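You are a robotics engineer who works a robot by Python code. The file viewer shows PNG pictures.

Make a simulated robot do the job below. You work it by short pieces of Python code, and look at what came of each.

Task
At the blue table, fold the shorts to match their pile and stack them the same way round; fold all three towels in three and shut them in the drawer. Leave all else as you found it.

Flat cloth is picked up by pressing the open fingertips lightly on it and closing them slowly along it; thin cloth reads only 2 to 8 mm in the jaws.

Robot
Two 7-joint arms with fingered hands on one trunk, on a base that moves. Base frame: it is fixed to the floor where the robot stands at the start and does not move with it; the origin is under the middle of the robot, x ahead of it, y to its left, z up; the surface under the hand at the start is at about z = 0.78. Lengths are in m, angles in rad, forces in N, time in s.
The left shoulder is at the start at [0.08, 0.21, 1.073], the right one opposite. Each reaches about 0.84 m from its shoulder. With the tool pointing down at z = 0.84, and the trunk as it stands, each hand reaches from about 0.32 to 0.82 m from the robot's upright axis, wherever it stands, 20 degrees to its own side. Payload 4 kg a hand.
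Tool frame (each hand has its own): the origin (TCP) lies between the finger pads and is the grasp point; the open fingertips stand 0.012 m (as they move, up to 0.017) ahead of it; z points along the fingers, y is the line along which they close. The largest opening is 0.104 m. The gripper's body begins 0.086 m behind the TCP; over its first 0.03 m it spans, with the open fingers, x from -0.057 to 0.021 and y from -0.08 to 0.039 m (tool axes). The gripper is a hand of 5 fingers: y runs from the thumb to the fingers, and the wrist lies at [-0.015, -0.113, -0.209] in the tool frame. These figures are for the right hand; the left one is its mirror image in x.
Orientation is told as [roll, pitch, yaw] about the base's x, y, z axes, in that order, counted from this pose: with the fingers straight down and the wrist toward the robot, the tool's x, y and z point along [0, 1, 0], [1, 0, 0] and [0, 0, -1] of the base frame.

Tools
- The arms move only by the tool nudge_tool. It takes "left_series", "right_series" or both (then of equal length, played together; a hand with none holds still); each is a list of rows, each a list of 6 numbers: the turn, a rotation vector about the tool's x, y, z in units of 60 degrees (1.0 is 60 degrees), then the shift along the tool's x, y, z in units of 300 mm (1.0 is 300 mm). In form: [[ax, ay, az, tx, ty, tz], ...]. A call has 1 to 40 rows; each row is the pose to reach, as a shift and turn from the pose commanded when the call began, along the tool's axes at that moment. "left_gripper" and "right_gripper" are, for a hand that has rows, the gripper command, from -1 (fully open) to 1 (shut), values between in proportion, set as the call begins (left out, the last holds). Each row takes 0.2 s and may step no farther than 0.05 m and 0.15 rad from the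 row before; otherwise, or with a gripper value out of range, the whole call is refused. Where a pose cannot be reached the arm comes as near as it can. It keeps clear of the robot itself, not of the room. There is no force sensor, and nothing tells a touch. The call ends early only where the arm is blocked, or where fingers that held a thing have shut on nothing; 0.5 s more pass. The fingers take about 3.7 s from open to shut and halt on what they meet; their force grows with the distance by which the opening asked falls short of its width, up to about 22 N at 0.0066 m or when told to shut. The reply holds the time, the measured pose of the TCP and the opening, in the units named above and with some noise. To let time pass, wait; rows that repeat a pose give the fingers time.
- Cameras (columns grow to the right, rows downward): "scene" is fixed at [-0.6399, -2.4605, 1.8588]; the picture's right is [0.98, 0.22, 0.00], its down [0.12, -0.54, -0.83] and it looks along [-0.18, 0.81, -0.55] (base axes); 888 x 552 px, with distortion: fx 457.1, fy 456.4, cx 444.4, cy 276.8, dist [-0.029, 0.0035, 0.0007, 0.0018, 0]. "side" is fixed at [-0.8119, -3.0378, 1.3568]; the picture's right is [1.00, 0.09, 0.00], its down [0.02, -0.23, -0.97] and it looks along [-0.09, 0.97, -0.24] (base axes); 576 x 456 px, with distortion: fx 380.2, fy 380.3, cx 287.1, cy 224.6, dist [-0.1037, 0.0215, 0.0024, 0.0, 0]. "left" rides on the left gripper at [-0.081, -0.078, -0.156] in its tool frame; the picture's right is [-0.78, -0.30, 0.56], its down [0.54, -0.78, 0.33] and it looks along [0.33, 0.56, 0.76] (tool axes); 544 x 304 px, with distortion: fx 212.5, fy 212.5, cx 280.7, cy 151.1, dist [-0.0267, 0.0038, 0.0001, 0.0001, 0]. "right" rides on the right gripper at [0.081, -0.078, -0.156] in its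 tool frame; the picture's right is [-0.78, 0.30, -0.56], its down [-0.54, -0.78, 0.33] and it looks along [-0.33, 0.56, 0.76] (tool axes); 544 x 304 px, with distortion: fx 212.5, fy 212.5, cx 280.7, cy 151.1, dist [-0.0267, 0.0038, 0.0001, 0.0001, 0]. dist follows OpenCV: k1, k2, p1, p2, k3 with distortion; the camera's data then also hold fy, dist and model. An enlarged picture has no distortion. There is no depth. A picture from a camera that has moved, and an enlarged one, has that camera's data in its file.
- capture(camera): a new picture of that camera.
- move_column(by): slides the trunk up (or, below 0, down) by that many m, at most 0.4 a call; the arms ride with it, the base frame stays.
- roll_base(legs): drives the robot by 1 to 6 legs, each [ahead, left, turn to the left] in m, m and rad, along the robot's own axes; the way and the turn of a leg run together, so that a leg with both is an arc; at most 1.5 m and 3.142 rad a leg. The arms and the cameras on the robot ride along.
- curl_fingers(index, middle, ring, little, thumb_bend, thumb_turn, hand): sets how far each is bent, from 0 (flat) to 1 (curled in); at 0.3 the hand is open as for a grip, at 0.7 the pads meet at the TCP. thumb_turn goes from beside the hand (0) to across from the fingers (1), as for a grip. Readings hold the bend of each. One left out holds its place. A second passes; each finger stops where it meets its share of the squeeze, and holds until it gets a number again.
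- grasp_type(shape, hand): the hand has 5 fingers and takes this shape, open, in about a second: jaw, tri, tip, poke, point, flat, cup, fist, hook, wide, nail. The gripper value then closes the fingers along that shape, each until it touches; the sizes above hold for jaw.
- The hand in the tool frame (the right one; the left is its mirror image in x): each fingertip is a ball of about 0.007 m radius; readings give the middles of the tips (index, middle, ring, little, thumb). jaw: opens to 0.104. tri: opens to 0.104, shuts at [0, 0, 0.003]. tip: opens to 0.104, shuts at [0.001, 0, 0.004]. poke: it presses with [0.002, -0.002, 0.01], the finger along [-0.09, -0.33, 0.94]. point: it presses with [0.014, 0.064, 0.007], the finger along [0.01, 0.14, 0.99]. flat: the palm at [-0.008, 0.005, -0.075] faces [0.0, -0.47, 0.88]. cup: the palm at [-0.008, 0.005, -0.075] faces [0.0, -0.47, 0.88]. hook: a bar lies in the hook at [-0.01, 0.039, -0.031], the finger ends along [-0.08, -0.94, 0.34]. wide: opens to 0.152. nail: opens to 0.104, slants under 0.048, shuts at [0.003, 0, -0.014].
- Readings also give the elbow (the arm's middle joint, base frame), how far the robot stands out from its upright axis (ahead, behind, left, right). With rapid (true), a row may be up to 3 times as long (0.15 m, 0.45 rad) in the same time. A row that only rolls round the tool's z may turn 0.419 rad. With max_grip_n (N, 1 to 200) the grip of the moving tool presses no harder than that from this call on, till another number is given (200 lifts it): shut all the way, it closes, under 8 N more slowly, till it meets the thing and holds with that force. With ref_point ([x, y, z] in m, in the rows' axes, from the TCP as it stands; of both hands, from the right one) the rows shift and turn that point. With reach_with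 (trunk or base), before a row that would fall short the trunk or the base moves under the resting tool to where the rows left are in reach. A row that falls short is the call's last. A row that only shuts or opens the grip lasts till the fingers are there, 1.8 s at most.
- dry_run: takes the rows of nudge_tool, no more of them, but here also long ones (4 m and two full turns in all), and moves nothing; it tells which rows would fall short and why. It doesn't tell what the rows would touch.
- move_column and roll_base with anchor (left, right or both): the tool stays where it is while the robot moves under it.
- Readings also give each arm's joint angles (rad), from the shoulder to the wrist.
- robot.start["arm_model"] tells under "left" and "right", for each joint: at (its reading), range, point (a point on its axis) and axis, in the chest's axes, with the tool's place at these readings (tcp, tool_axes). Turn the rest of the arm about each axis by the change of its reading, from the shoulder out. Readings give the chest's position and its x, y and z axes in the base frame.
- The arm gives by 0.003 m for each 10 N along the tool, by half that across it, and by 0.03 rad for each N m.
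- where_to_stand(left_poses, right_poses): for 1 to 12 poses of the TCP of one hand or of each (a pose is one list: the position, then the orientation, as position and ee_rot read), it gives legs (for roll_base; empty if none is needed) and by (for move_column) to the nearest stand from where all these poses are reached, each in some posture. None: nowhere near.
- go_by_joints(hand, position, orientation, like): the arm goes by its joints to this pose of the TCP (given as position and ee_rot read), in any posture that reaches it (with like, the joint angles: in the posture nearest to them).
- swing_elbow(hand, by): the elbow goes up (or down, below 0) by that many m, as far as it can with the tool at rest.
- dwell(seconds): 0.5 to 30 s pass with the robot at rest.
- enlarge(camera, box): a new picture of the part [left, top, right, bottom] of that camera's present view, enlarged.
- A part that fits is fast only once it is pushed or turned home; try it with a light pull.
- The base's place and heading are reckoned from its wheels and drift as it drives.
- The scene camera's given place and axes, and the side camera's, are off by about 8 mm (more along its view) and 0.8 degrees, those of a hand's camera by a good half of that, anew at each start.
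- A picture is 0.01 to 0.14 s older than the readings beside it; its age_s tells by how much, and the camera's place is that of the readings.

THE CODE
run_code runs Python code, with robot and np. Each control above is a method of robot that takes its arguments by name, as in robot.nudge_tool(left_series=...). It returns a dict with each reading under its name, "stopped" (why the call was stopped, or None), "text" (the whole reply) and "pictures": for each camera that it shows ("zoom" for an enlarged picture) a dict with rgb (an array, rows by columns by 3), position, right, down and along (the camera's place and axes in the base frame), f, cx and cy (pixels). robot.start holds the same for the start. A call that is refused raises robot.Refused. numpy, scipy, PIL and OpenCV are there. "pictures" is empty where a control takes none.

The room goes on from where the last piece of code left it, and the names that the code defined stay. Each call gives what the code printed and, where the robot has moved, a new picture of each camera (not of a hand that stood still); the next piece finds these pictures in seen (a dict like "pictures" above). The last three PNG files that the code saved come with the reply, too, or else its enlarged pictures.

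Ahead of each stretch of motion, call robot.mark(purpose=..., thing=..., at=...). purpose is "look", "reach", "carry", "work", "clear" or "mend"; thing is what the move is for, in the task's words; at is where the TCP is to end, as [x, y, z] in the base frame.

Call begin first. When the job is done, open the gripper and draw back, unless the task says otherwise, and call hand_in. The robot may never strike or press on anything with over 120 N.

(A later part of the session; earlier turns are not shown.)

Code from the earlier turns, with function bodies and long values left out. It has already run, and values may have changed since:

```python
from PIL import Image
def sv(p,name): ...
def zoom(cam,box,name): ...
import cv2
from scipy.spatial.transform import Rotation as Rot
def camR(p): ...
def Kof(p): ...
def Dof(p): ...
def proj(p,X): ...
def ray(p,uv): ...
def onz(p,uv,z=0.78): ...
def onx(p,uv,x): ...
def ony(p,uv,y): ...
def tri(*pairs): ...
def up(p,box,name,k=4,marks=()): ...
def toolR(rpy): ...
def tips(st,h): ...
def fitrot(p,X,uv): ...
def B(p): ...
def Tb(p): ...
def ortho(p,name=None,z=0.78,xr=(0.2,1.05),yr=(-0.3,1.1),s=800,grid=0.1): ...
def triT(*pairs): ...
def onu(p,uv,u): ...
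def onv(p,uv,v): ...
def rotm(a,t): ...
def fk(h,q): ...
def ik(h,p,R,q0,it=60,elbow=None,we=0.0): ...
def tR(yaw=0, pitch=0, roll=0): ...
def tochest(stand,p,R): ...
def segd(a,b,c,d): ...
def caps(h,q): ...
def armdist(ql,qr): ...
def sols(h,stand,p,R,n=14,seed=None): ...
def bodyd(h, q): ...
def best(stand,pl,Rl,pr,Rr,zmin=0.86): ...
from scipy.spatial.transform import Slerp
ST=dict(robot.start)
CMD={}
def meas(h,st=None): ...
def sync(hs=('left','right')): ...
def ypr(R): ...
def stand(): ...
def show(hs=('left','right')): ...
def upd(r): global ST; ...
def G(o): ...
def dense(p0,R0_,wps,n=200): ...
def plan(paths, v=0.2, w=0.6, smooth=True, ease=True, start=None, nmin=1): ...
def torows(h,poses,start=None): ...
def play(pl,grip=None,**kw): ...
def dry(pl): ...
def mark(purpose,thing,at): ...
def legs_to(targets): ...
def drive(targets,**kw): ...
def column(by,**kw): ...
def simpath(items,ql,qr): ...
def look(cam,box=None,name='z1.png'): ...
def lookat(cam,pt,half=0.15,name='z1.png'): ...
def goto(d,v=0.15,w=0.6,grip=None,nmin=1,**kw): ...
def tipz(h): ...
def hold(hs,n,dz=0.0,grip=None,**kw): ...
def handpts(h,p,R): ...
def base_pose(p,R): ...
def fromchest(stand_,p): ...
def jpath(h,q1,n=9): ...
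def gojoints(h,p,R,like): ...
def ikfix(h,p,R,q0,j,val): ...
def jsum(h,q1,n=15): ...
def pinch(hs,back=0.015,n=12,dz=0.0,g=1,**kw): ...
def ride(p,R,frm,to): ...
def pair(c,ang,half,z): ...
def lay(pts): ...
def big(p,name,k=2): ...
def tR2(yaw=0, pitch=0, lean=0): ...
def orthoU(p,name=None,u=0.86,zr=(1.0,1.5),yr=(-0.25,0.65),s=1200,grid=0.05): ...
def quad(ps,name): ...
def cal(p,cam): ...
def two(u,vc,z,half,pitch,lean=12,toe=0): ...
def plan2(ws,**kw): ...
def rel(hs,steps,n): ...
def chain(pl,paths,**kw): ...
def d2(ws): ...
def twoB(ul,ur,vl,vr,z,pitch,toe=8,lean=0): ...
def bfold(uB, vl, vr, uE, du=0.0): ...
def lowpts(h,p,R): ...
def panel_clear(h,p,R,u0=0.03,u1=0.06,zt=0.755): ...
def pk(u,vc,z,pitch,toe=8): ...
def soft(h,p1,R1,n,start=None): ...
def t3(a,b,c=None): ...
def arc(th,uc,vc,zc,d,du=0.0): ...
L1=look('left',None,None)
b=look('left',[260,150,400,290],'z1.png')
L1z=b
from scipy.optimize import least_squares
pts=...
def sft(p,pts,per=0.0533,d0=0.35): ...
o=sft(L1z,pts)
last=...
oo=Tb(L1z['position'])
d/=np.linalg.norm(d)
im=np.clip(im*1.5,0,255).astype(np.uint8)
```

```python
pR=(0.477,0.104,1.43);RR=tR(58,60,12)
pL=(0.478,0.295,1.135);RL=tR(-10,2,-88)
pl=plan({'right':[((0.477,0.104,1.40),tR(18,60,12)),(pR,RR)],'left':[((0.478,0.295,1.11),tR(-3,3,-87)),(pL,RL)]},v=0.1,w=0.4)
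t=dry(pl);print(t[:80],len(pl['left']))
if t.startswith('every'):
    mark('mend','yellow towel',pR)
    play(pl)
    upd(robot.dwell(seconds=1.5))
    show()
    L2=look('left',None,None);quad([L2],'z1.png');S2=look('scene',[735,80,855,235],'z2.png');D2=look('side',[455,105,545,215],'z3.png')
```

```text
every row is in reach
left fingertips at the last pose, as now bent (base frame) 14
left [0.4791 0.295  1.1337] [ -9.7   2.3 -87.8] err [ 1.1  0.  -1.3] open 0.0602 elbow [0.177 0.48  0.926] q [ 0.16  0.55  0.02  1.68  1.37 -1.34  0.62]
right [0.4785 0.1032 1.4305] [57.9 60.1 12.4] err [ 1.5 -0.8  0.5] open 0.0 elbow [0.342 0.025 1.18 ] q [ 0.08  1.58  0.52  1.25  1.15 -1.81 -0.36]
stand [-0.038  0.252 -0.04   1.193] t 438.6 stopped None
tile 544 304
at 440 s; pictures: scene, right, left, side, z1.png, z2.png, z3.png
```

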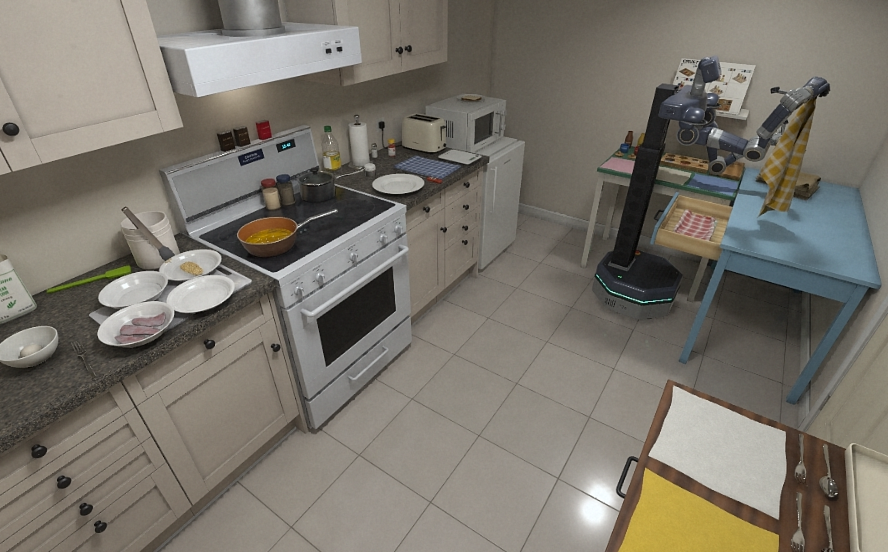

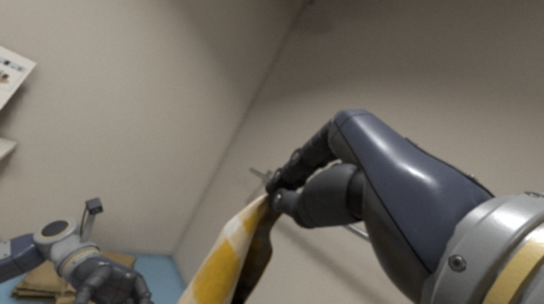

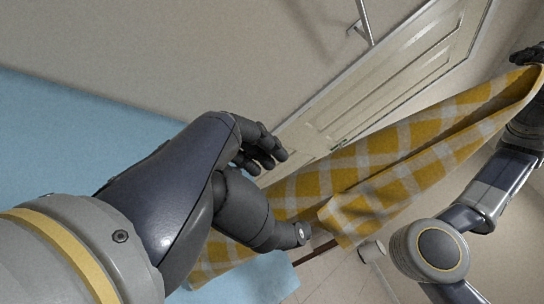

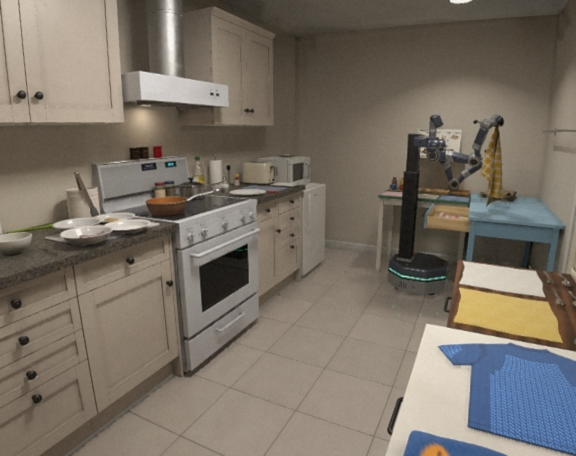

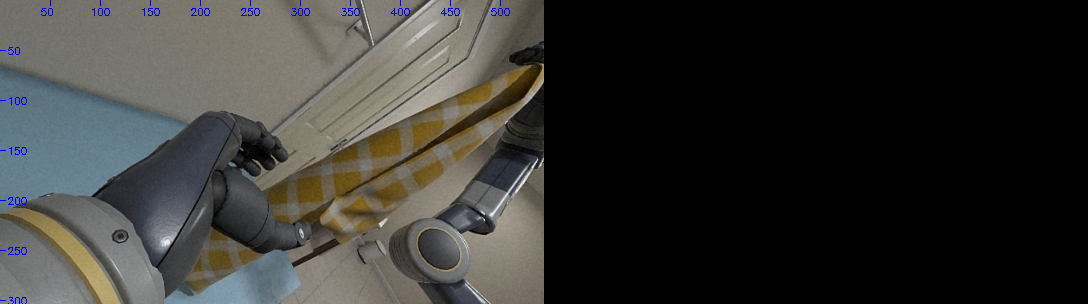

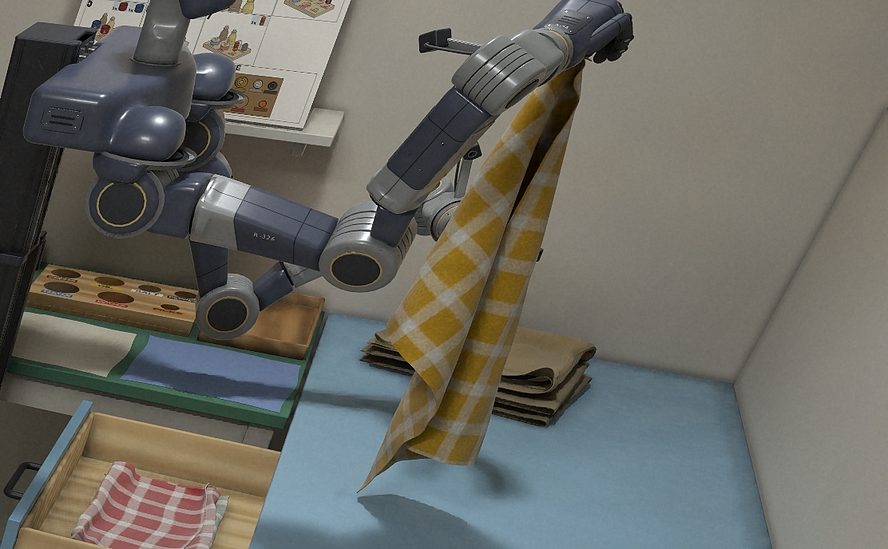

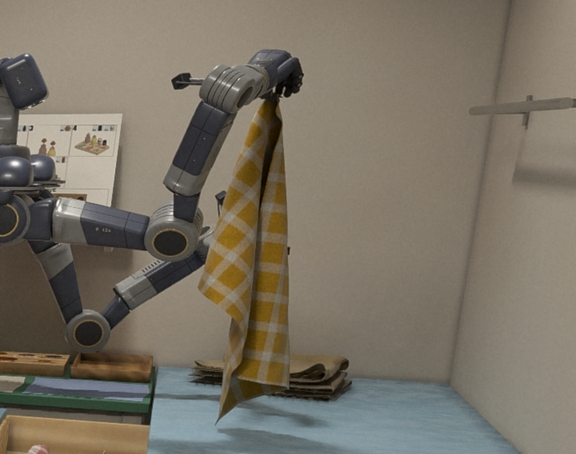

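```python
ps=[]
for i in range(4):
    ps.append(look('left',[290,160,420,260],None))
quad(ps,'z1.png')
L2z=ps[-1]
im=np.asarray(L2z['rgb']).astype(np.uint8).copy();im=cv2.resize(im,None,fx=2,fy=2,interpolation=cv2.INTER_CUBIC);im=np.clip(im*1.5,0,255).astype(np.uint8)
Image.fromarray(im).save('z2.png')
L2y=look('left',[330,50,544,230],'z3.png')
```

```text
tile 544 307
at 441 s; pictures: z1.png, z2.png, z3.png
```

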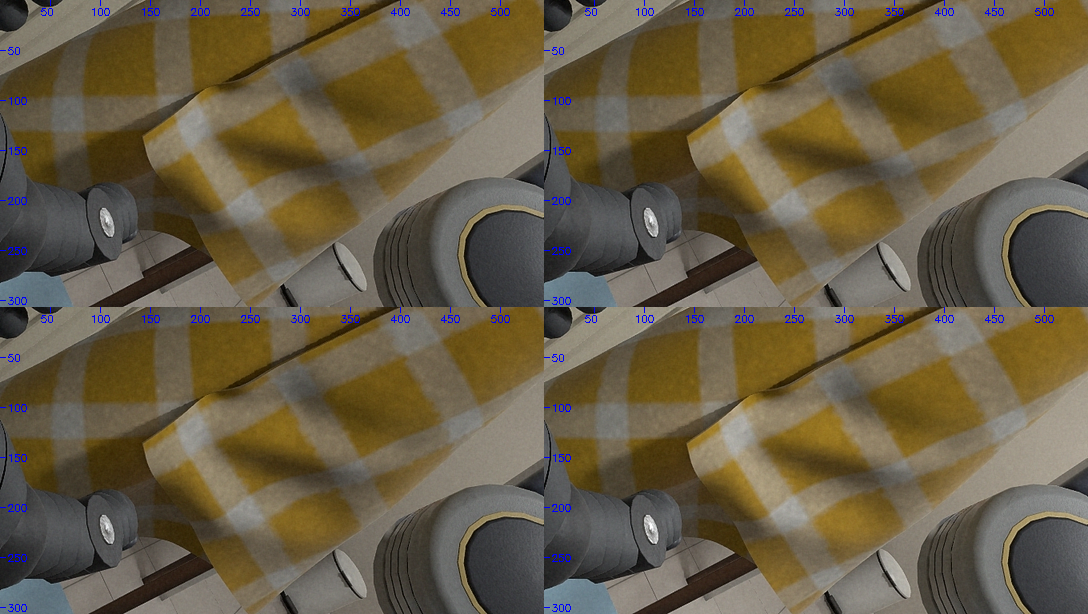

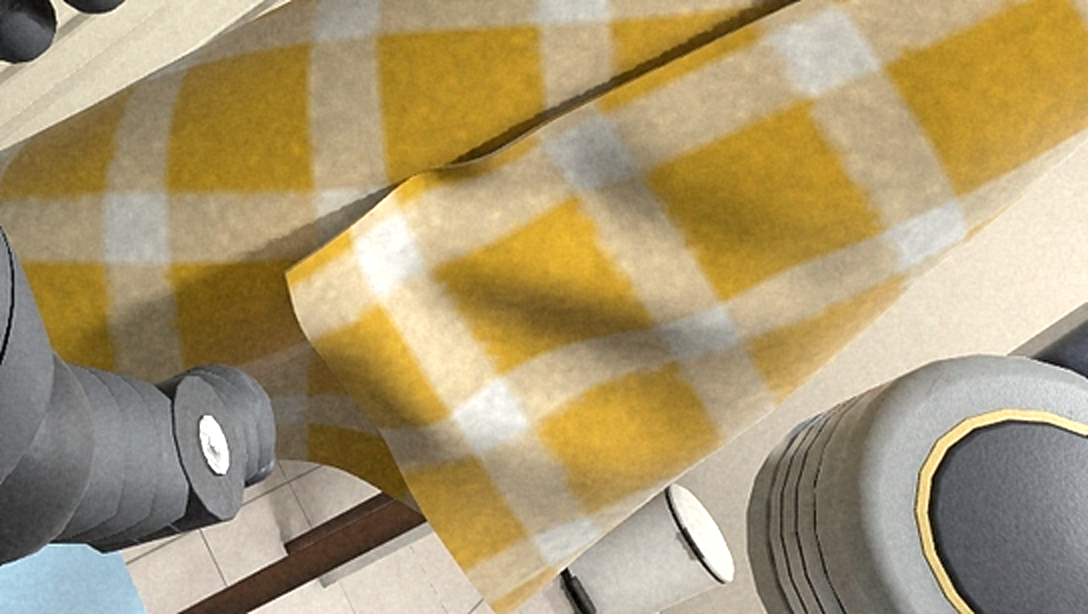

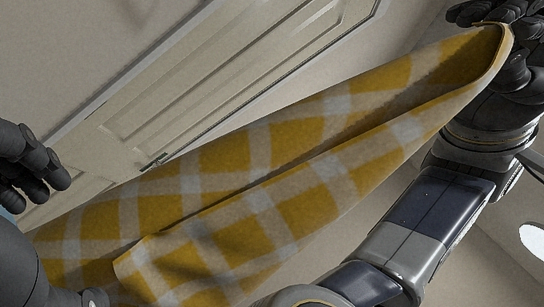

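```python
pts={(0,0):(193,126),(1,0):(296,76),(2,0):(413,26),(0,1):(246,207),(1,1):(351,166),(2,1):(464,117),(0,2):(283,270)}
o=sft(L2z,pts,d0=0.3)
last=None
for c,P in o:
    if last is None or abs(c-last)>1e-7:
        print('cost',np.sqrt(2*c).round(4));print({k:v.round(3).tolist() for k,v in P.items()});last=c
oo=Tb(L2z['position']);print(oo)
for px in[(143,136),(193,126)]:
    d=Tb(ray(L2z,px));d/=np.linalg.norm(d);print(px,d.round(3))
    for t in np.arange(0.24,0.38,0.02): print(round(t,2),(oo+d*t).round(3),np.linalg.norm(oo+d*t-CMD['right'][0]).round(3))
print(Tb(tips(ST,'left')).round(3))
```

```text
cost 0.0019
{(0, 0): [0.475, 0.156, 1.118], (1, 0): [0.472, 0.146, 1.17], (2, 0): [0.465, 0.143, 1.223], (0, 1): [0.434, 0.123, 1.111], (1, 1): [0.428, 0.116, 1.164], (2, 1): [0.425, 0.109, 1.216], (0, 2): [0.4, 0.084, 1.099]}
cost 0.0085
{(0, 0): [0.476, 0.152, 1.117], (1, 0): [0.472, 0.142, 1.17], (2, 0): [0.466, 0.139, 1.223], (0, 1): [0.434, 0.123, 1.111], (1, 1): [0.428, 0.112, 1.163], (2, 1): [0.425, 0.106, 1.216], (0, 2): [0.406, 0.166, 1.124]}
cost 0.0089
{(0, 0): [0.478, 0.135, 1.112], (1, 0): [0.476, 0.119, 1.166], (2, 0): [0.468, 0.117, 1.223], (0, 1): [0.433, 0.162, 1.123], (1, 1): [0.428, 0.138, 1.167], (2, 1): [0.425, 0.147, 1.216], (0, 2): [0.409, 0.207, 1.137]}
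cost 0.0102
{(0, 0): [0.475, 0.154, 1.118], (1, 0): [0.473, 0.136, 1.169], (2, 0): [0.469, 0.115, 1.223], (0, 1): [0.434, 0.122, 1.11], (1, 1): [0.428, 0.117, 1.164], (2, 1): [0.425, 0.139, 1.216], (0, 2): [0.4, 0.084, 1.099]}
cost 0.0111
{(0, 0): [0.479, 0.133, 1.111], (1, 0): [0.475, 0.122, 1.167], (2, 0): [0.467, 0.133, 1.223], (0, 1): [0.433, 0.159, 1.122], (1, 1): [0.428, 0.132, 1.166], (2, 1): [0.425, 0.105, 1.216], (0, 2): [0.408, 0.203, 1.136]}
cost 0.0133
{(0, 0): [0.476, 0.149, 1.116], (1, 0): [0.474, 0.13, 1.168], (2, 0): [0.469, 0.11, 1.223], (0, 1): [0.434, 0.12, 1.11], (1, 1): [0.428, 0.112, 1.163], (2, 1): [0.425, 0.131, 1.216], (0, 2): [0.406, 0.163, 1.124]}
[0.42763705 0.46064029 1.21576231]
(143, 136) [ 0.167 -0.915 -0.368]
0.24 [0.468 0.241 1.127] 0.332
0.26 [0.471 0.223 1.12 ] 0.332
0.28 [0.474 0.205 1.113] 0.333
0.3 [0.478 0.186 1.105] 0.335
0.32 [0.481 0.168 1.098] 0.338
0.34 [0.484 0.15  1.091] 0.343
0.36 [0.488 0.131 1.083] 0.348
0.38 [0.491 0.113 1.076] 0.354
(193, 126) [ 0.147 -0.942 -0.301]
0.24 [0.463 0.235 1.143] 0.315
0.26 [0.466 0.216 1.137] 0.313
0.28 [0.469 0.197 1.131] 0.313
0.3 [0.472 0.178 1.125] 0.314
0.32 [0.475 0.159 1.119] 0.315
0.34 [0.477 0.14  1.113] 0.319
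0.36 [0.48  0.121 1.107] 0.323
0.38 [0.483 0.103 1.101] 0.329
[[0.514 0.285 1.142]
 [0.515 0.285 1.124]
 [0.518 0.29  1.108]
 [0.522 0.301 1.093]
 [0.441 0.298 1.132]]
at 441 s; pictures: none, as the robot has not moved
```

```python
RL=tR(-22,2,-88);tg=np.array([0.468,0.150,1.120]);zt=RL[:,2]
pl=plan({'left':[(tg-0.055*zt,RL)]},v=0.09,w=0.4)
t=dry(chain(pl,{'left':[(tg,RL)]}));print(t[:80],len(pl['left']))
if t.startswith('every'):
    mark('reach','yellow towel',tg)
    play(pl)
    show()
    L3=look('left',None,None);quad([L3],'z1.png');L3z=look('left',[250,130,400,250],None)
    im=np.asarray(L3z['rgb']).astype(np.uint8).copy();im=cv2.resize(im,None,fx=2,fy=2,interpolation=cv2.INTER_CUBIC);im=np.clip(im*1.5,0,255).astype(np.uint8)
    for X in[(0.475,0.156,1.118),(0.472,0.146,1.17),(0.434,0.123,1.111),(0.428,0.116,1.164),(0.481,0.166,1.097)]:
        q=proj(L3z,B(X))*2;cv2.circle(im,(int(q[0]),int(q[1])),4,(255,0,0),-1)
    Image.fromarray(im).save('z2.png')
```

```text
every row is in reach
left fingertips at the last pose, as now bent (base frame) 7
left [0.4904 0.201  1.1209] [-21.8   2.  -87.8] err [ 1.9  0.  -1. ] open 0.0602 elbow [0.211 0.458 0.945] q [-0.01  0.67 -0.06  1.43  1.43 -1.28  0.5 ]
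right [0.4782 0.1036 1.4307] [57.9 60.1 12.4] err [ 1.2 -0.4  0.7] open 0.0 elbow [0.342 0.025 1.18 ] q [ 0.08  1.58  0.52  1.25  1.15 -1.81 -0.35]
stand [-0.038  0.252 -0.04   1.193] t 443.1 stopped None
tile 544 304
at 444 s; pictures: scene, left, side, z1.png, z2.png
```

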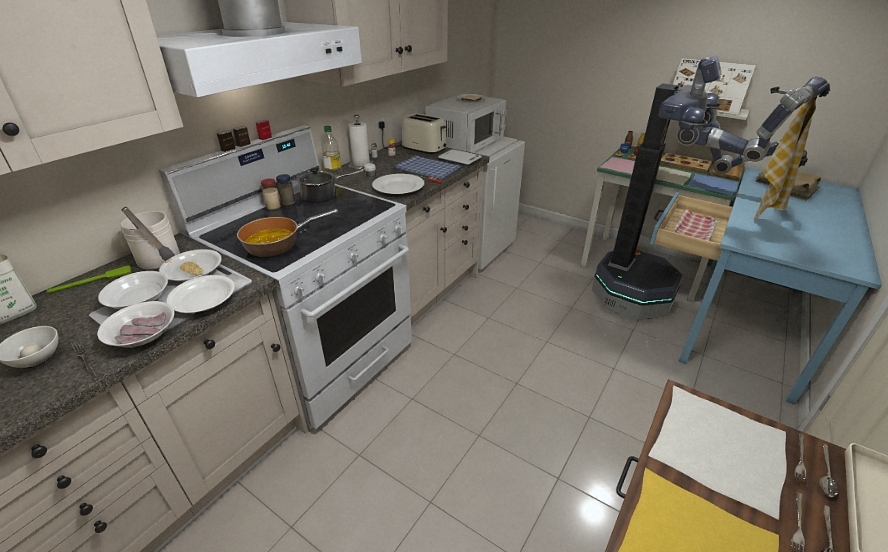

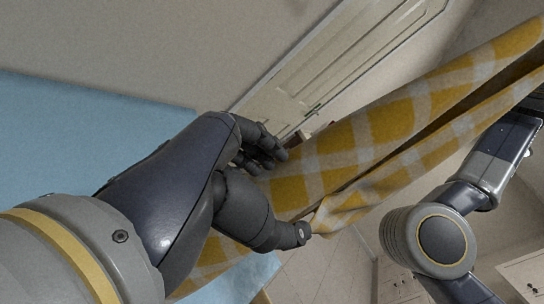

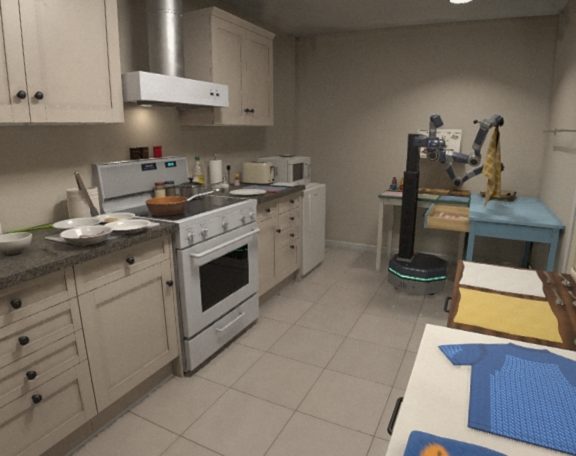

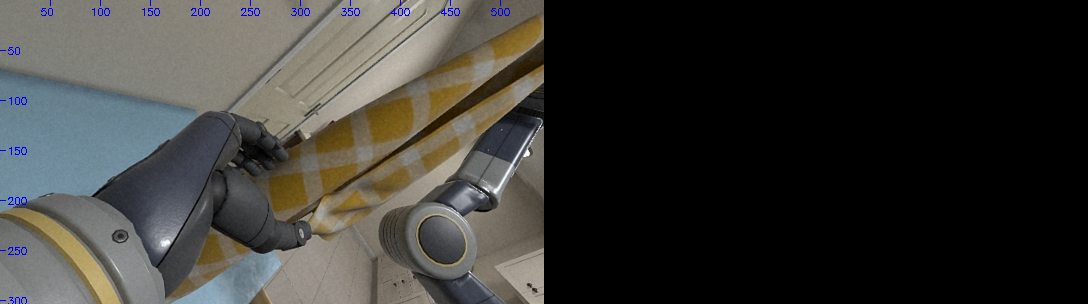

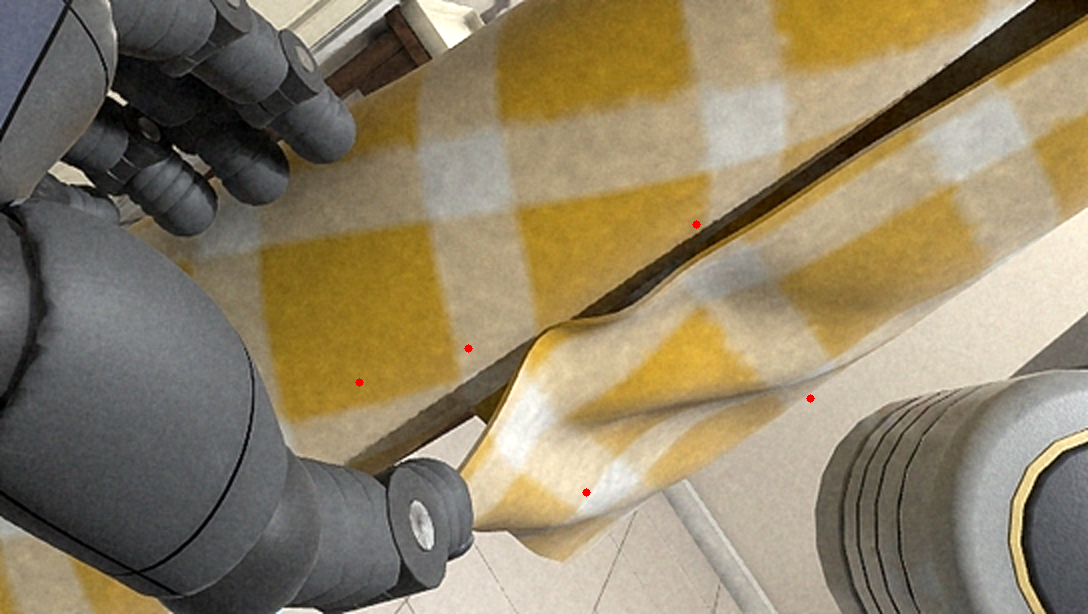

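```python
ps=[]
for i in range(6):
    upd(robot.dwell(seconds=0.7))
    ps.append(look('left',[250,130,400,250],None));print(ST['time_s'])
quad(ps,'z1.png')
```

```text
444.4
445.1
446.1
447.2
448.3
449.4
tile 544 307
at 449 s; pictures: scene, side, z1.png
```

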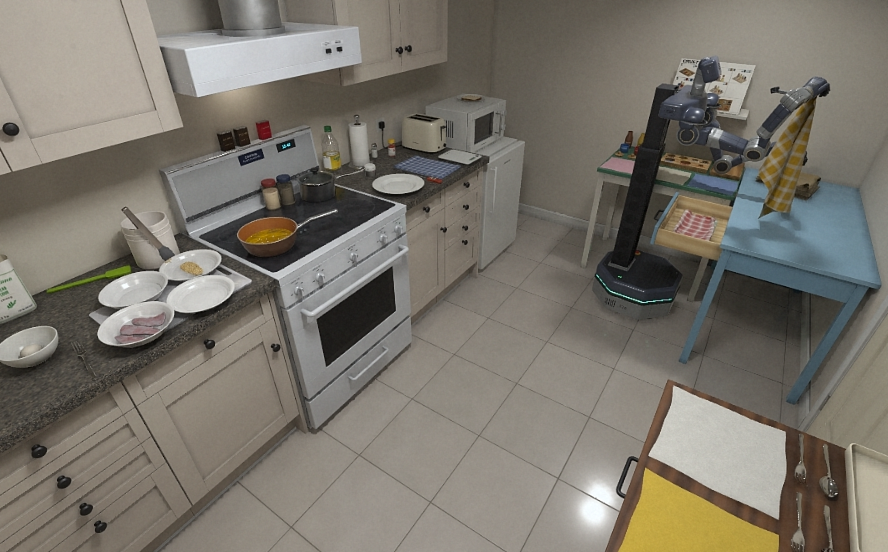

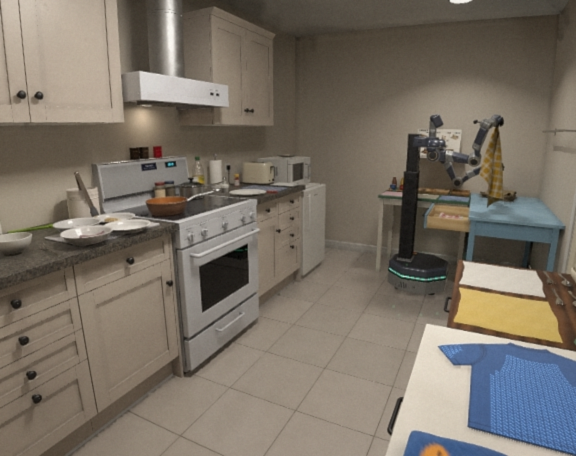

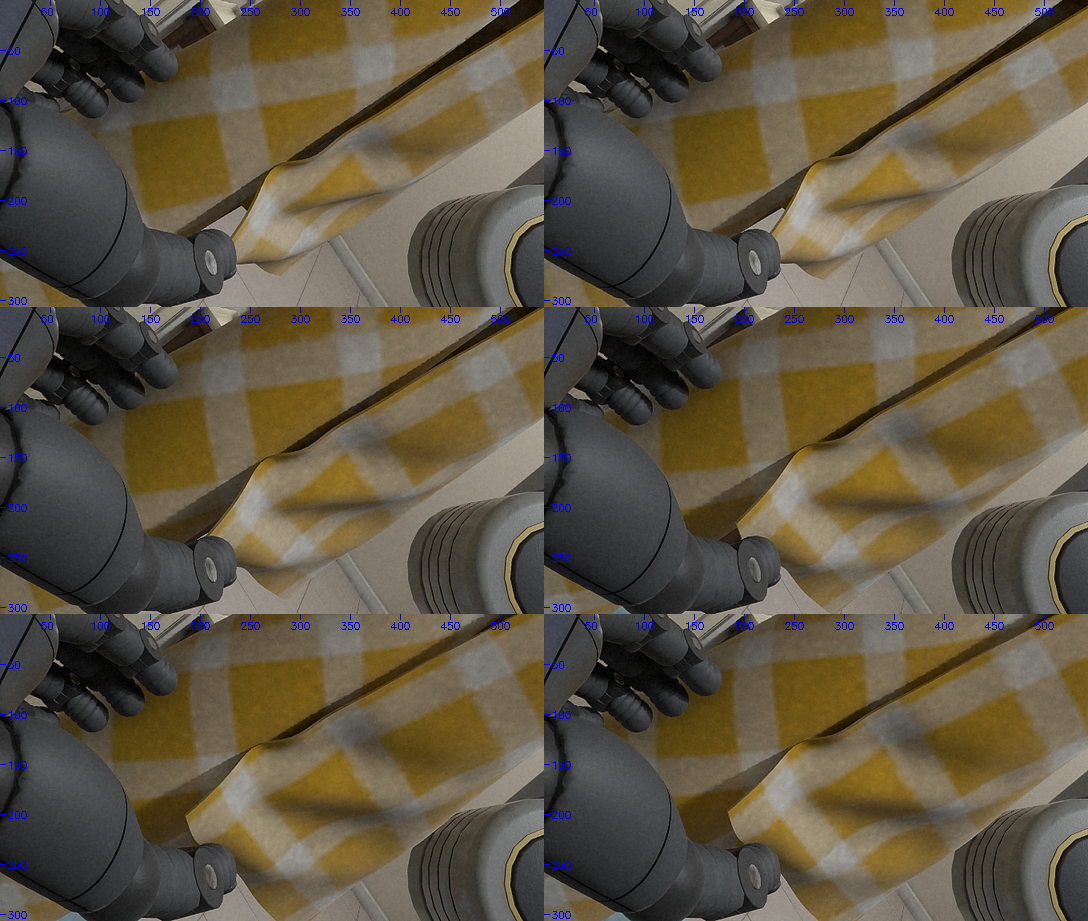

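```python
upd(robot.dwell(seconds=6))
ps=[]
for i in range(6):
    upd(robot.dwell(seconds=0.5))
    ps.append(look('left',[250,130,400,250],None));print(ST['time_s'])
quad(ps,'z1.png')
```

```text
455.9
456.4
456.9
457.4
458.3
459.1
tile 544 307
at 459 s; pictures: scene, side, z1.png
```

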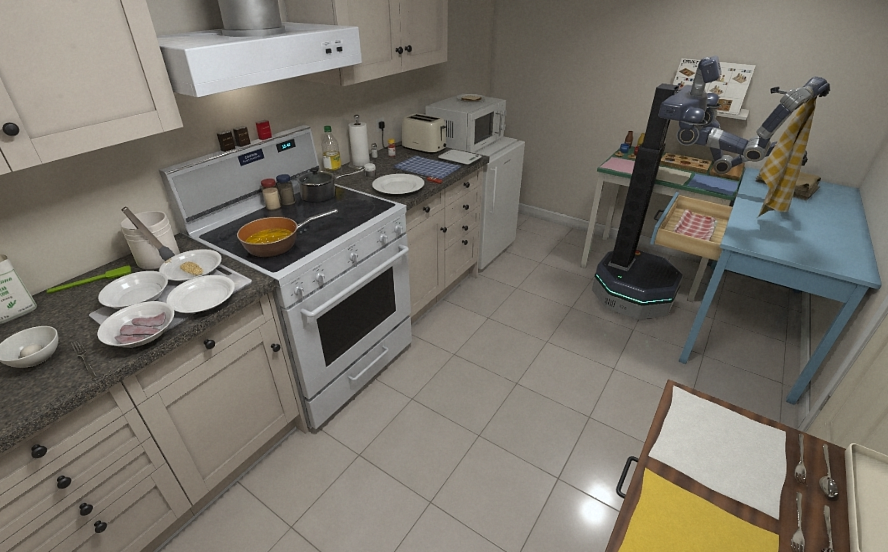

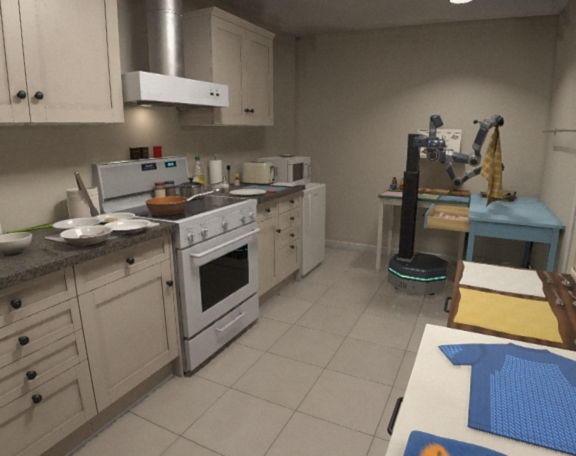

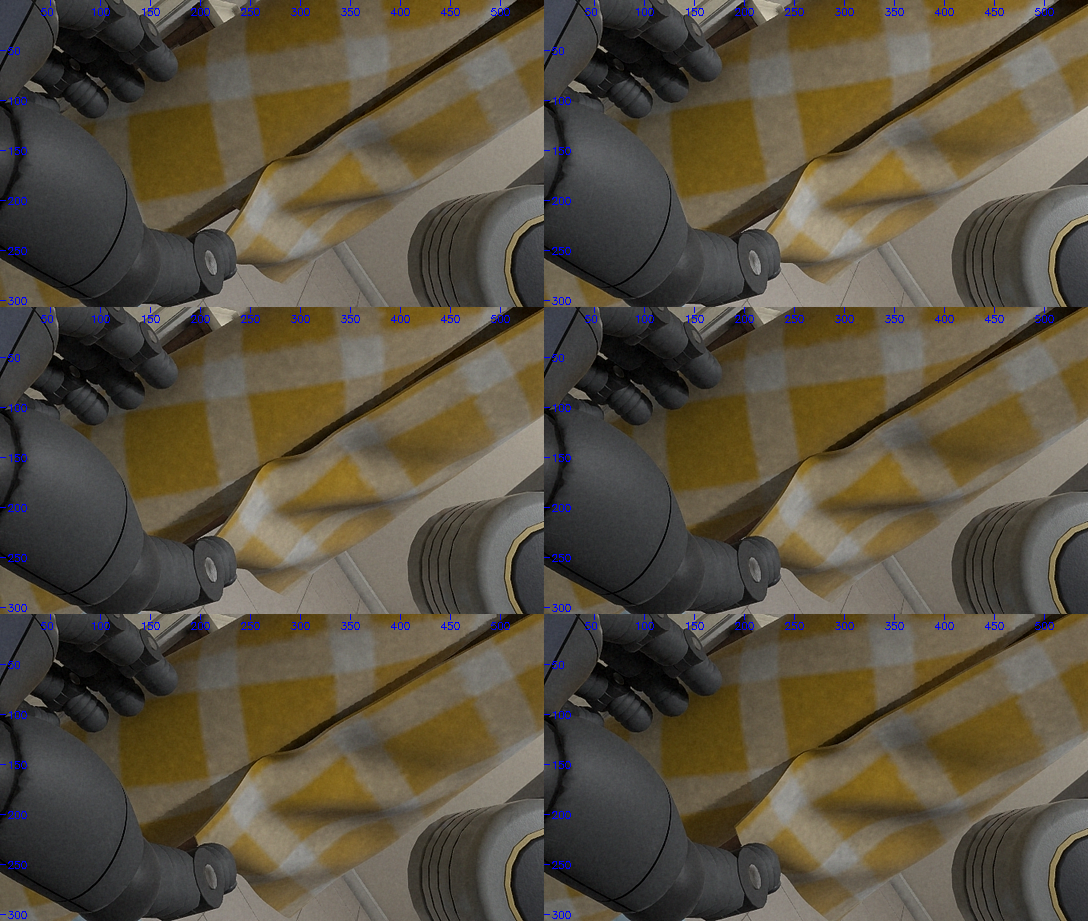

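```python
L4z=ps[-1];L4=look('left',[230,90,470,260],None)
im=np.asarray(L4['rgb']).astype(np.uint8).copy();im=cv2.resize(im,None,fx=2,fy=2,interpolation=cv2.INTER_CUBIC);im=np.clip(im*1.5,0,255).astype(np.uint8)
Image.fromarray(im).save('z1.png')
```

```text
at 459 s; pictures: z1.png
```

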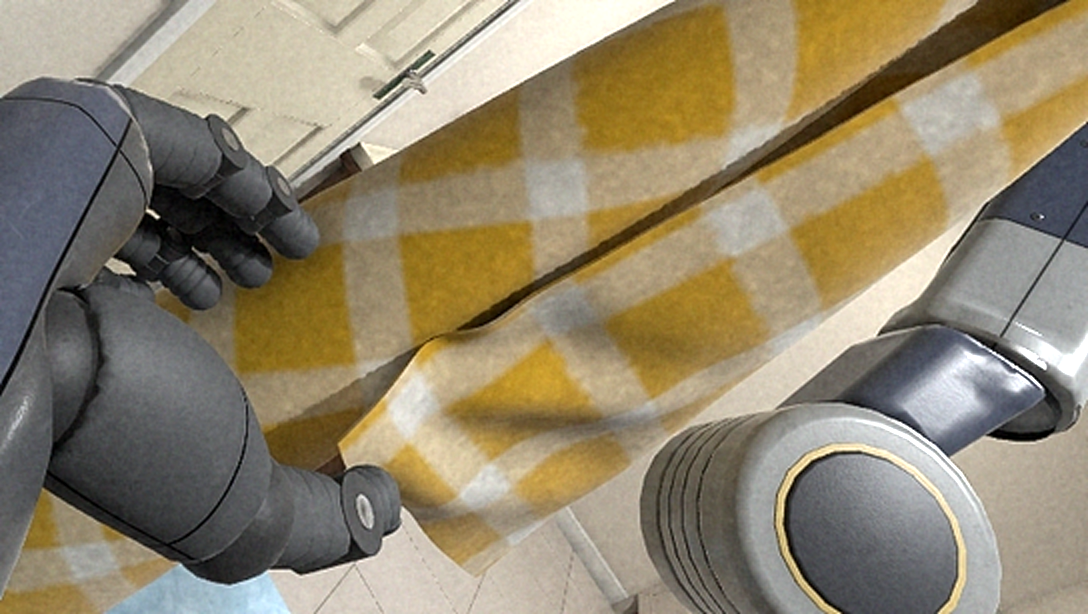

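```python
def prs(o,n=2):
    last=None;k=0
    for c,P in o:
        if last is None or abs(c-last)>1e-7:
            print('cost',np.sqrt(2*c).round(4),{k:v.round(3).tolist() for k,v in P.items()});last=c;k+=1
            if k>=n: break
h=lambda d:{k:(v[0]/2,v[1]/2) for k,v in d.items()}
prs(sft(L4,h({(0,0):(413,402),(1,0):(565,312),(2,0):(742,217),(3,0):(950,112),(0,1):(485,487),(1,1):(636,420),(2,1):(800,335)}),d0=0.27))
print()
prs(sft(L4,h({(0,0):(370,215),(1,0):(556,186),(2,0):(760,143),(0,1):(385,378),(-1,0):(212,240),(-1,1):(225,405)}),d0=0.27),3)
oo=Tb(L4['position']);print(oo)
d=Tb(ray(L4,(169,222)));d/=np.linalg.norm(d)
for t in np.arange(0.22,0.30,0.01): print(round(t,2),(oo+d*t).round(3))
```

```text
cost 0.0019 {(0, 0): [0.469, 0.151, 1.118], (1, 0): [0.468, 0.142, 1.17], (2, 0): [0.465, 0.136, 1.222], (3, 0): [0.461, 0.131, 1.275], (0, 1): [0.432, 0.114, 1.11], (1, 1): [0.428, 0.108, 1.163], (2, 1): [0.426, 0.101, 1.217]}
cost 0.0139 {(0, 0): [0.469, 0.131, 1.11], (1, 0): [0.467, 0.11, 1.165], (2, 0): [0.464, 0.115, 1.224], (3, 0): [0.461, 0.126, 1.277], (0, 1): [0.442, 0.173, 1.131], (1, 1): [0.434, 0.144, 1.169], (2, 1): [0.436, 0.16, 1.214]}

cost 0.0022 {(0, 0): [0.523, 0.156, 1.141], (1, 0): [0.5, 0.146, 1.189], (2, 0): [0.479, 0.137, 1.237], (0, 1): [0.479, 0.181, 1.126], (-1, 0): [0.546, 0.164, 1.094], (-1, 1): [0.498, 0.178, 1.076]}
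cost 0.0034 {(0, 0): [0.522, 0.159, 1.142], (1, 0): [0.499, 0.149, 1.189], (2, 0): [0.479, 0.138, 1.237], (0, 1): [0.48, 0.147, 1.113], (-1, 0): [0.546, 0.164, 1.094], (-1, 1): [0.499, 0.165, 1.068]}
cost 0.005 {(0, 0): [0.523, 0.158, 1.141], (1, 0): [0.5, 0.144, 1.189], (2, 0): [0.479, 0.135, 1.238], (0, 1): [0.48, 0.146, 1.112], (-1, 0): [0.534, 0.2, 1.112], (-1, 1): [0.497, 0.181, 1.078]}
[0.47482502 0.37395616 1.20335446]
0.22 [0.471 0.178 1.103]
0.23 [0.471 0.169 1.098]
0.24 [0.47  0.161 1.094]
0.25 [0.47  0.152 1.089]
0.26 [0.47  0.143 1.084]
0.27 [0.47  0.134 1.08 ]
0.28 [0.47  0.125 1.075]
0.29 [0.47  0.116 1.071]
at 459 s; pictures: none, as the robot has not moved
```

```python
RL=tR(-23,2,-88);tg=np.array([0.464,0.144,1.120])
pl=plan({'left':[(tg,RL)]},v=0.05,w=0.4)
mark('reach','yellow towel',tg)
play(pl,grip={'left':G(0.042)})
show()
L5=look('left',[230,120,400,250],None)
def big(p,name,k=2,g=1.5,marks=()):
    im=np.asarray(p['rgb']).astype(np.uint8).copy();im=cv2.resize(im,None,fx=k,fy=k,interpolation=cv2.INTER_CUBIC);im=np.ascontiguousarray(np.clip(im*float(g),0,255).astype(np.uint8))
    for X in marks:
        q=proj(p,B(X))*k;cv2.circle(im,(int(q[0]),int(q[1])),4,(255,0,0),-1)
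    Image.fromarray(im).save(name)
big(L5,'z1.png',marks=[meas('left')[0]]+list(Tb(tips(ST,'left'))))
```

```text
left [0.4663 0.1451 1.1186] [-22.7   2.2 -88. ] err [ 2.3  1.1 -1.4] open 0.0407 elbow [0.199 0.442 0.938] q [-0.12  0.62 -0.1   1.48  1.37 -1.16  0.54]
right [0.4782 0.1033 1.4306] [57.9 60.1 12.4] err [ 1.2 -0.7  0.6] open 0.0 elbow [0.342 0.025 1.18 ] q [ 0.08  1.58  0.52  1.25  1.15 -1.81 -0.35]
stand [-0.038  0.252 -0.04   1.193] t 461.8 stopped None
at 462 s; pictures: scene, left, side, z1.png
```

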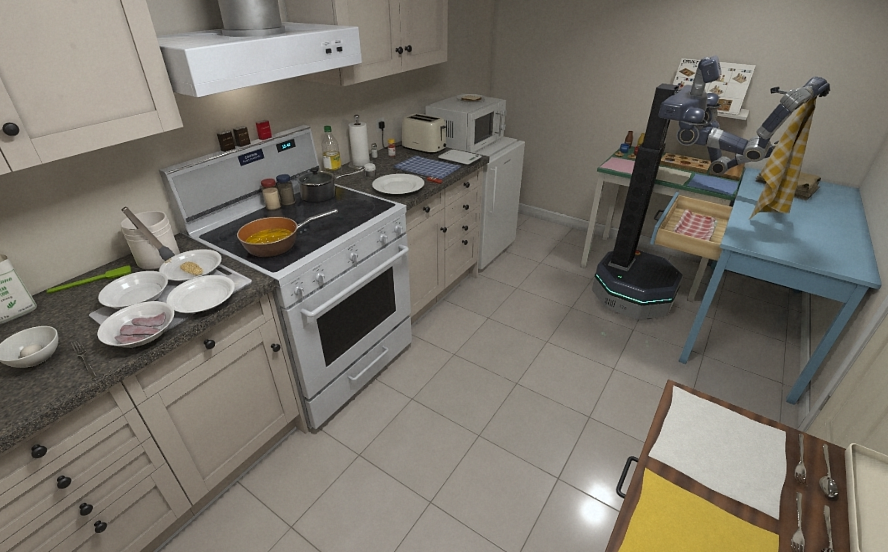

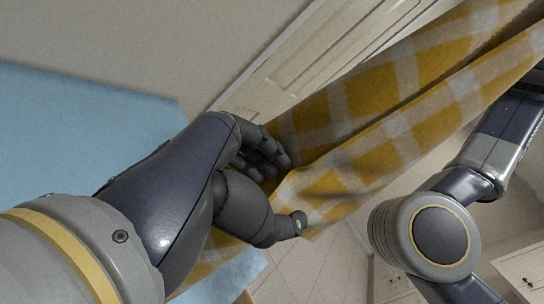

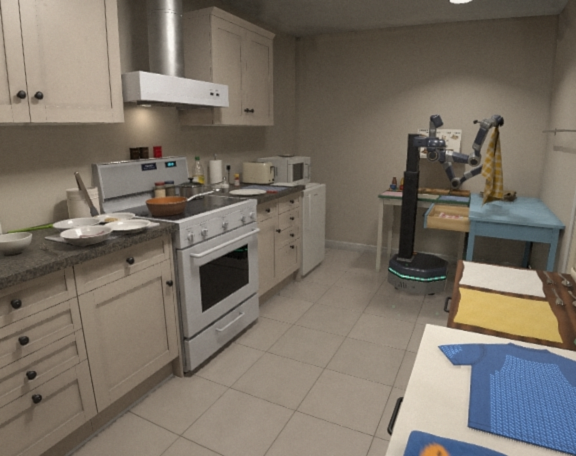

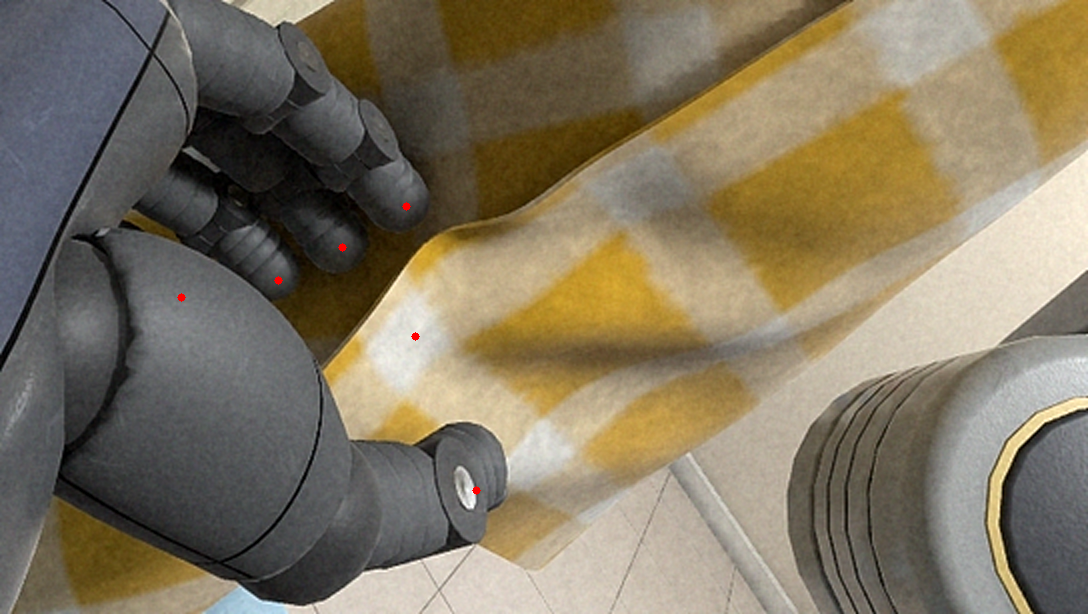

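```python
o=sft(L5,h({(0,0):(405,338),(1,0):(640,183),(2,0):(925,30),(0,1):(540,455),(1,1):(760,333),(2,1):(1010,200)}),d0=0.24)
prs(o)
p,R=meas('left')
for k,v in o[0][1].items(): print(k,((v-p)@R).round(3))
print(np.round(ST['left_fingertips'],3))
```

```text
cost 0.002 {(0, 0): [0.467, 0.144, 1.116], (1, 0): [0.467, 0.136, 1.169], (2, 0): [0.462, 0.134, 1.221], (0, 1): [0.432, 0.104, 1.11], (1, 1): [0.431, 0.097, 1.164], (2, 1): [0.428, 0.093, 1.218]}
cost 0.0169 {(0, 0): [0.468, 0.133, 1.111], (1, 0): [0.47, 0.105, 1.163], (2, 0): [0.463, 0.109, 1.223], (0, 1): [0.439, 0.17, 1.138], (1, 1): [0.434, 0.134, 1.17], (2, 1): [0.435, 0.155, 1.213]}
(0, 0) [0.003 0.001 0.001]
(1, 0) [-0.05   0.006  0.006]
(2, 0) [-0.102  0.004  0.008]
(0, 1) [ 0.006 -0.016  0.051]
(1, 1) [-0.048 -0.013  0.056]
(2, 1) [-0.102 -0.011  0.059]
[[-0.006  0.028  0.004]
 [ 0.011  0.028  0.004]
 [ 0.027  0.028 -0.   ]
 [ 0.044  0.03  -0.012]
 [ 0.    -0.03   0.003]]
at 462 s; pictures: none, as the robot has not moved
```

```python
p,R=CMD['left']
tg=p+0.007*R[:,2]
pl={'left':[(p+0.007*R[:,2]*min(1,(i+1)/2),R) for i in range(9)]}
mark('reach','yellow towel',tg)
play(pl,grip={'left':1})
show()
L6=look('left',[230,120,400,250],None);big(L6,'z1.png')
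```

```text
left [0.4634 0.1381 1.1184] [-22.7   2.2 -88. ] err [ 2.2  0.5 -1.4] open 0.0 elbow [0.197 0.44  0.937] q [-0.14  0.62 -0.11  1.49  1.36 -1.14  0.54]
right [0.4782 0.1033 1.4306] [57.9 60.1 12.4] err [ 1.2 -0.7  0.6] open 0.0 elbow [0.342 0.025 1.18 ] q [ 0.08  1.58  0.52  1.25  1.15 -1.81 -0.35]
stand [-0.038  0.252 -0.04   1.193] t 464.8 stopped None
at 465 s; pictures: scene, left, side, z1.png
```

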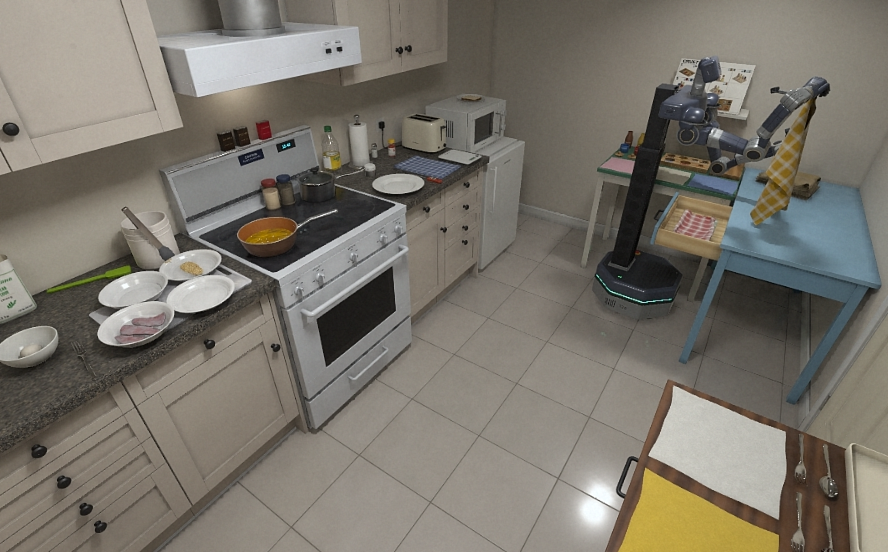

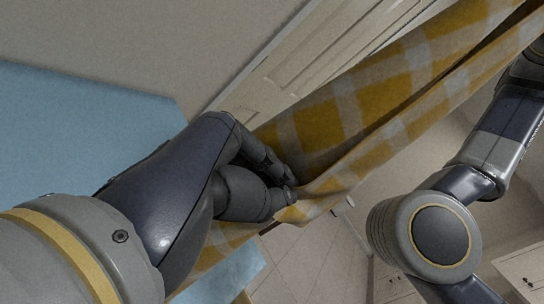

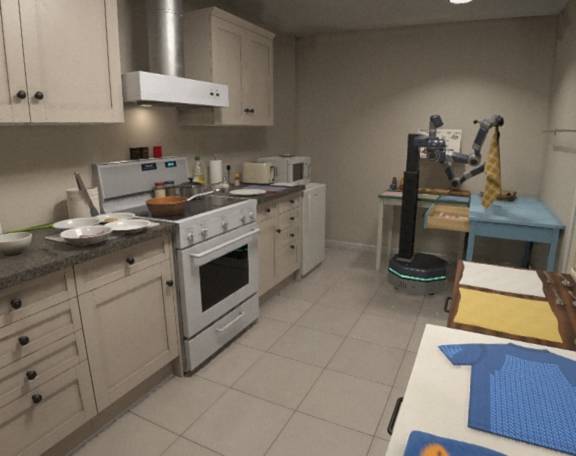

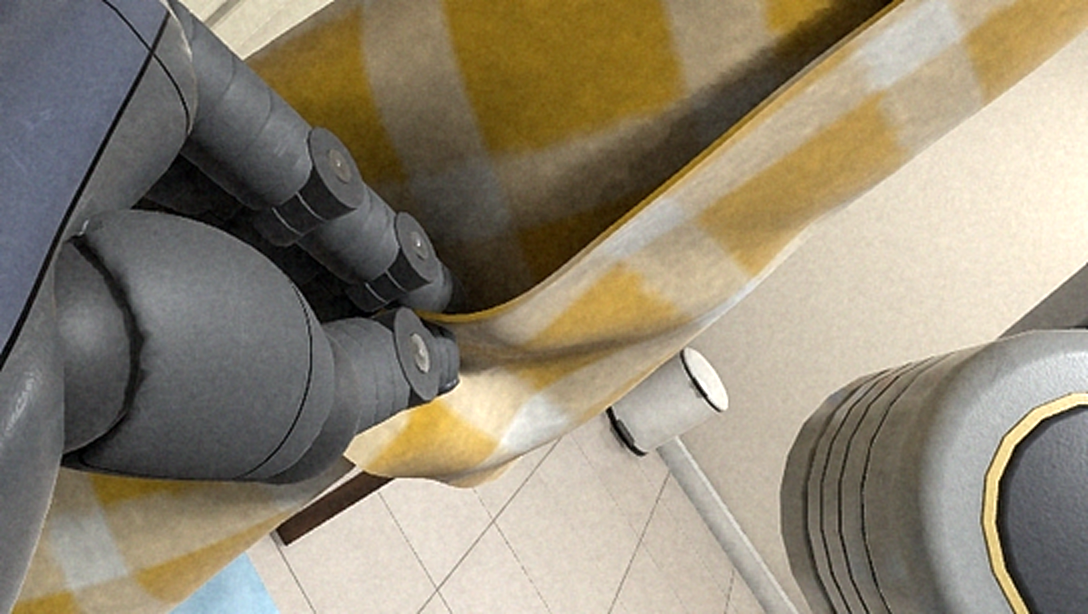

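```python
pr0,Rr0=CMD['right'];pl0,Rl0=CMD['left']
pr1=np.array([0.475,0.097,1.365]);Rr1=tR(0,60,12);Rl1=tR(0,60,-12)
sl=Slerp([0,1],Rot.from_matrix([Rl0,Rl1]));sr=Slerp([0,1],Rot.from_matrix([Rr0,Rr1]))
ws=[]
for s,th in[(0.2,24),(0.4,41),(0.6,58),(0.8,75),(1.0,90)]:
    pr=pr0+(pr1-pr0)*s;d=0.308 if s<1 else 0.311
    p=pr+np.array([-0.012*(1-s),d*np.sin(np.radians(th)),-d*np.cos(np.radians(th))])
    ws.append(((p,sl(s).as_matrix()),(pr,sr(s).as_matrix())))
ql=np.array(ST['left_joint angles']);qr=np.array(ST['right_joint angles'])
simpath([(stand(),w[0][0],w[0][1],w[1][0],w[1][1]) for w in ws],ql,qr)
pl=plan2(ws,v=0.13,w=0.5)
print(len(pl['left']),dry(pl)[:300])
print([round(np.linalg.norm(a[0]-b[0]),3) for a,b in zip(pl['left'],pl['right'])])
```

```text
[0.47 0.23 1.14] [0.48 0.1  1.42] err 0.000 0.000 arm 0.156 body 0.228 elz 0.94 1.15 [ 0.1  0.6 -0.1  1.7  1.2 -1.3  0.6] [ 0.1  1.5  0.5  1.5  1.  -1.8 -0.3]
[0.47 0.3  1.17] [0.48 0.1  1.4 ] err 0.000 0.000 arm 0.222 body 0.241 elz 0.95 1.13 [ 0.2  0.7 -0.1  1.9  1.  -1.4  0.5] [ 0.   1.4  0.4  1.7  0.9 -1.7 -0.2]
[0.47 0.36 1.23] [0.48 0.1  1.39] err 0.000 0.000 arm 0.272 body 0.251 elz 0.98 1.11 [ 0.3  0.9 -0.1  2.   0.8 -1.5  0.5] [ 0.   1.3  0.3  1.8  0.7 -1.7 -0.1]
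[0.47 0.4  1.3 ] [0.48 0.1  1.38] err 0.000 0.000 arm 0.231 body 0.228 elz 1.04 1.09 [ 0.4  1.1 -0.2  2.1  0.6 -1.5  0.5] [-0.   1.3  0.2  2.   0.4 -1.6 -0. ]
[0.48 0.41 1.36] [0.48 0.1  1.36] err 0.000 0.000 arm 0.157 body 0.194 elz 1.09 1.08 [ 0.4  1.3 -0.3  2.1  0.4 -1.5  0.5] [-0.   1.2  0.1  2.1  0.2 -1.6  0.1]
20 every row is in reach
left fingertips at the last pose, as now bent (base frame): [[0.593, 0.199, 1.365], [0.601, 0.213, 1.363], [0.606, 0.229, 1.361], [0.606, 0.248, 1.367], [0.592, 0.206, 1.358]]
right fingertips at the last pose, as now bent (base frame): [[0.482, -0.079, 1.364], [0.482, -0.095, 
[np.float64(0.311), np.float64(0.31), np.float64(0.308), np.float64(0.308), np.float64(0.308), np.float64(0.308), np.float64(0.308), np.float64(0.308), np.float64(0.308), np.float64(0.308), np.float64(0.308), np.float64(0.308), np.float64(0.308), np.float64(0.308), np.float64(0.308), np.float64(0.308), np.float64(0.308), np.float64(0.309), np.float64(0.311), np.float64(0.311)]
at 467 s; pictures: scene, side
```

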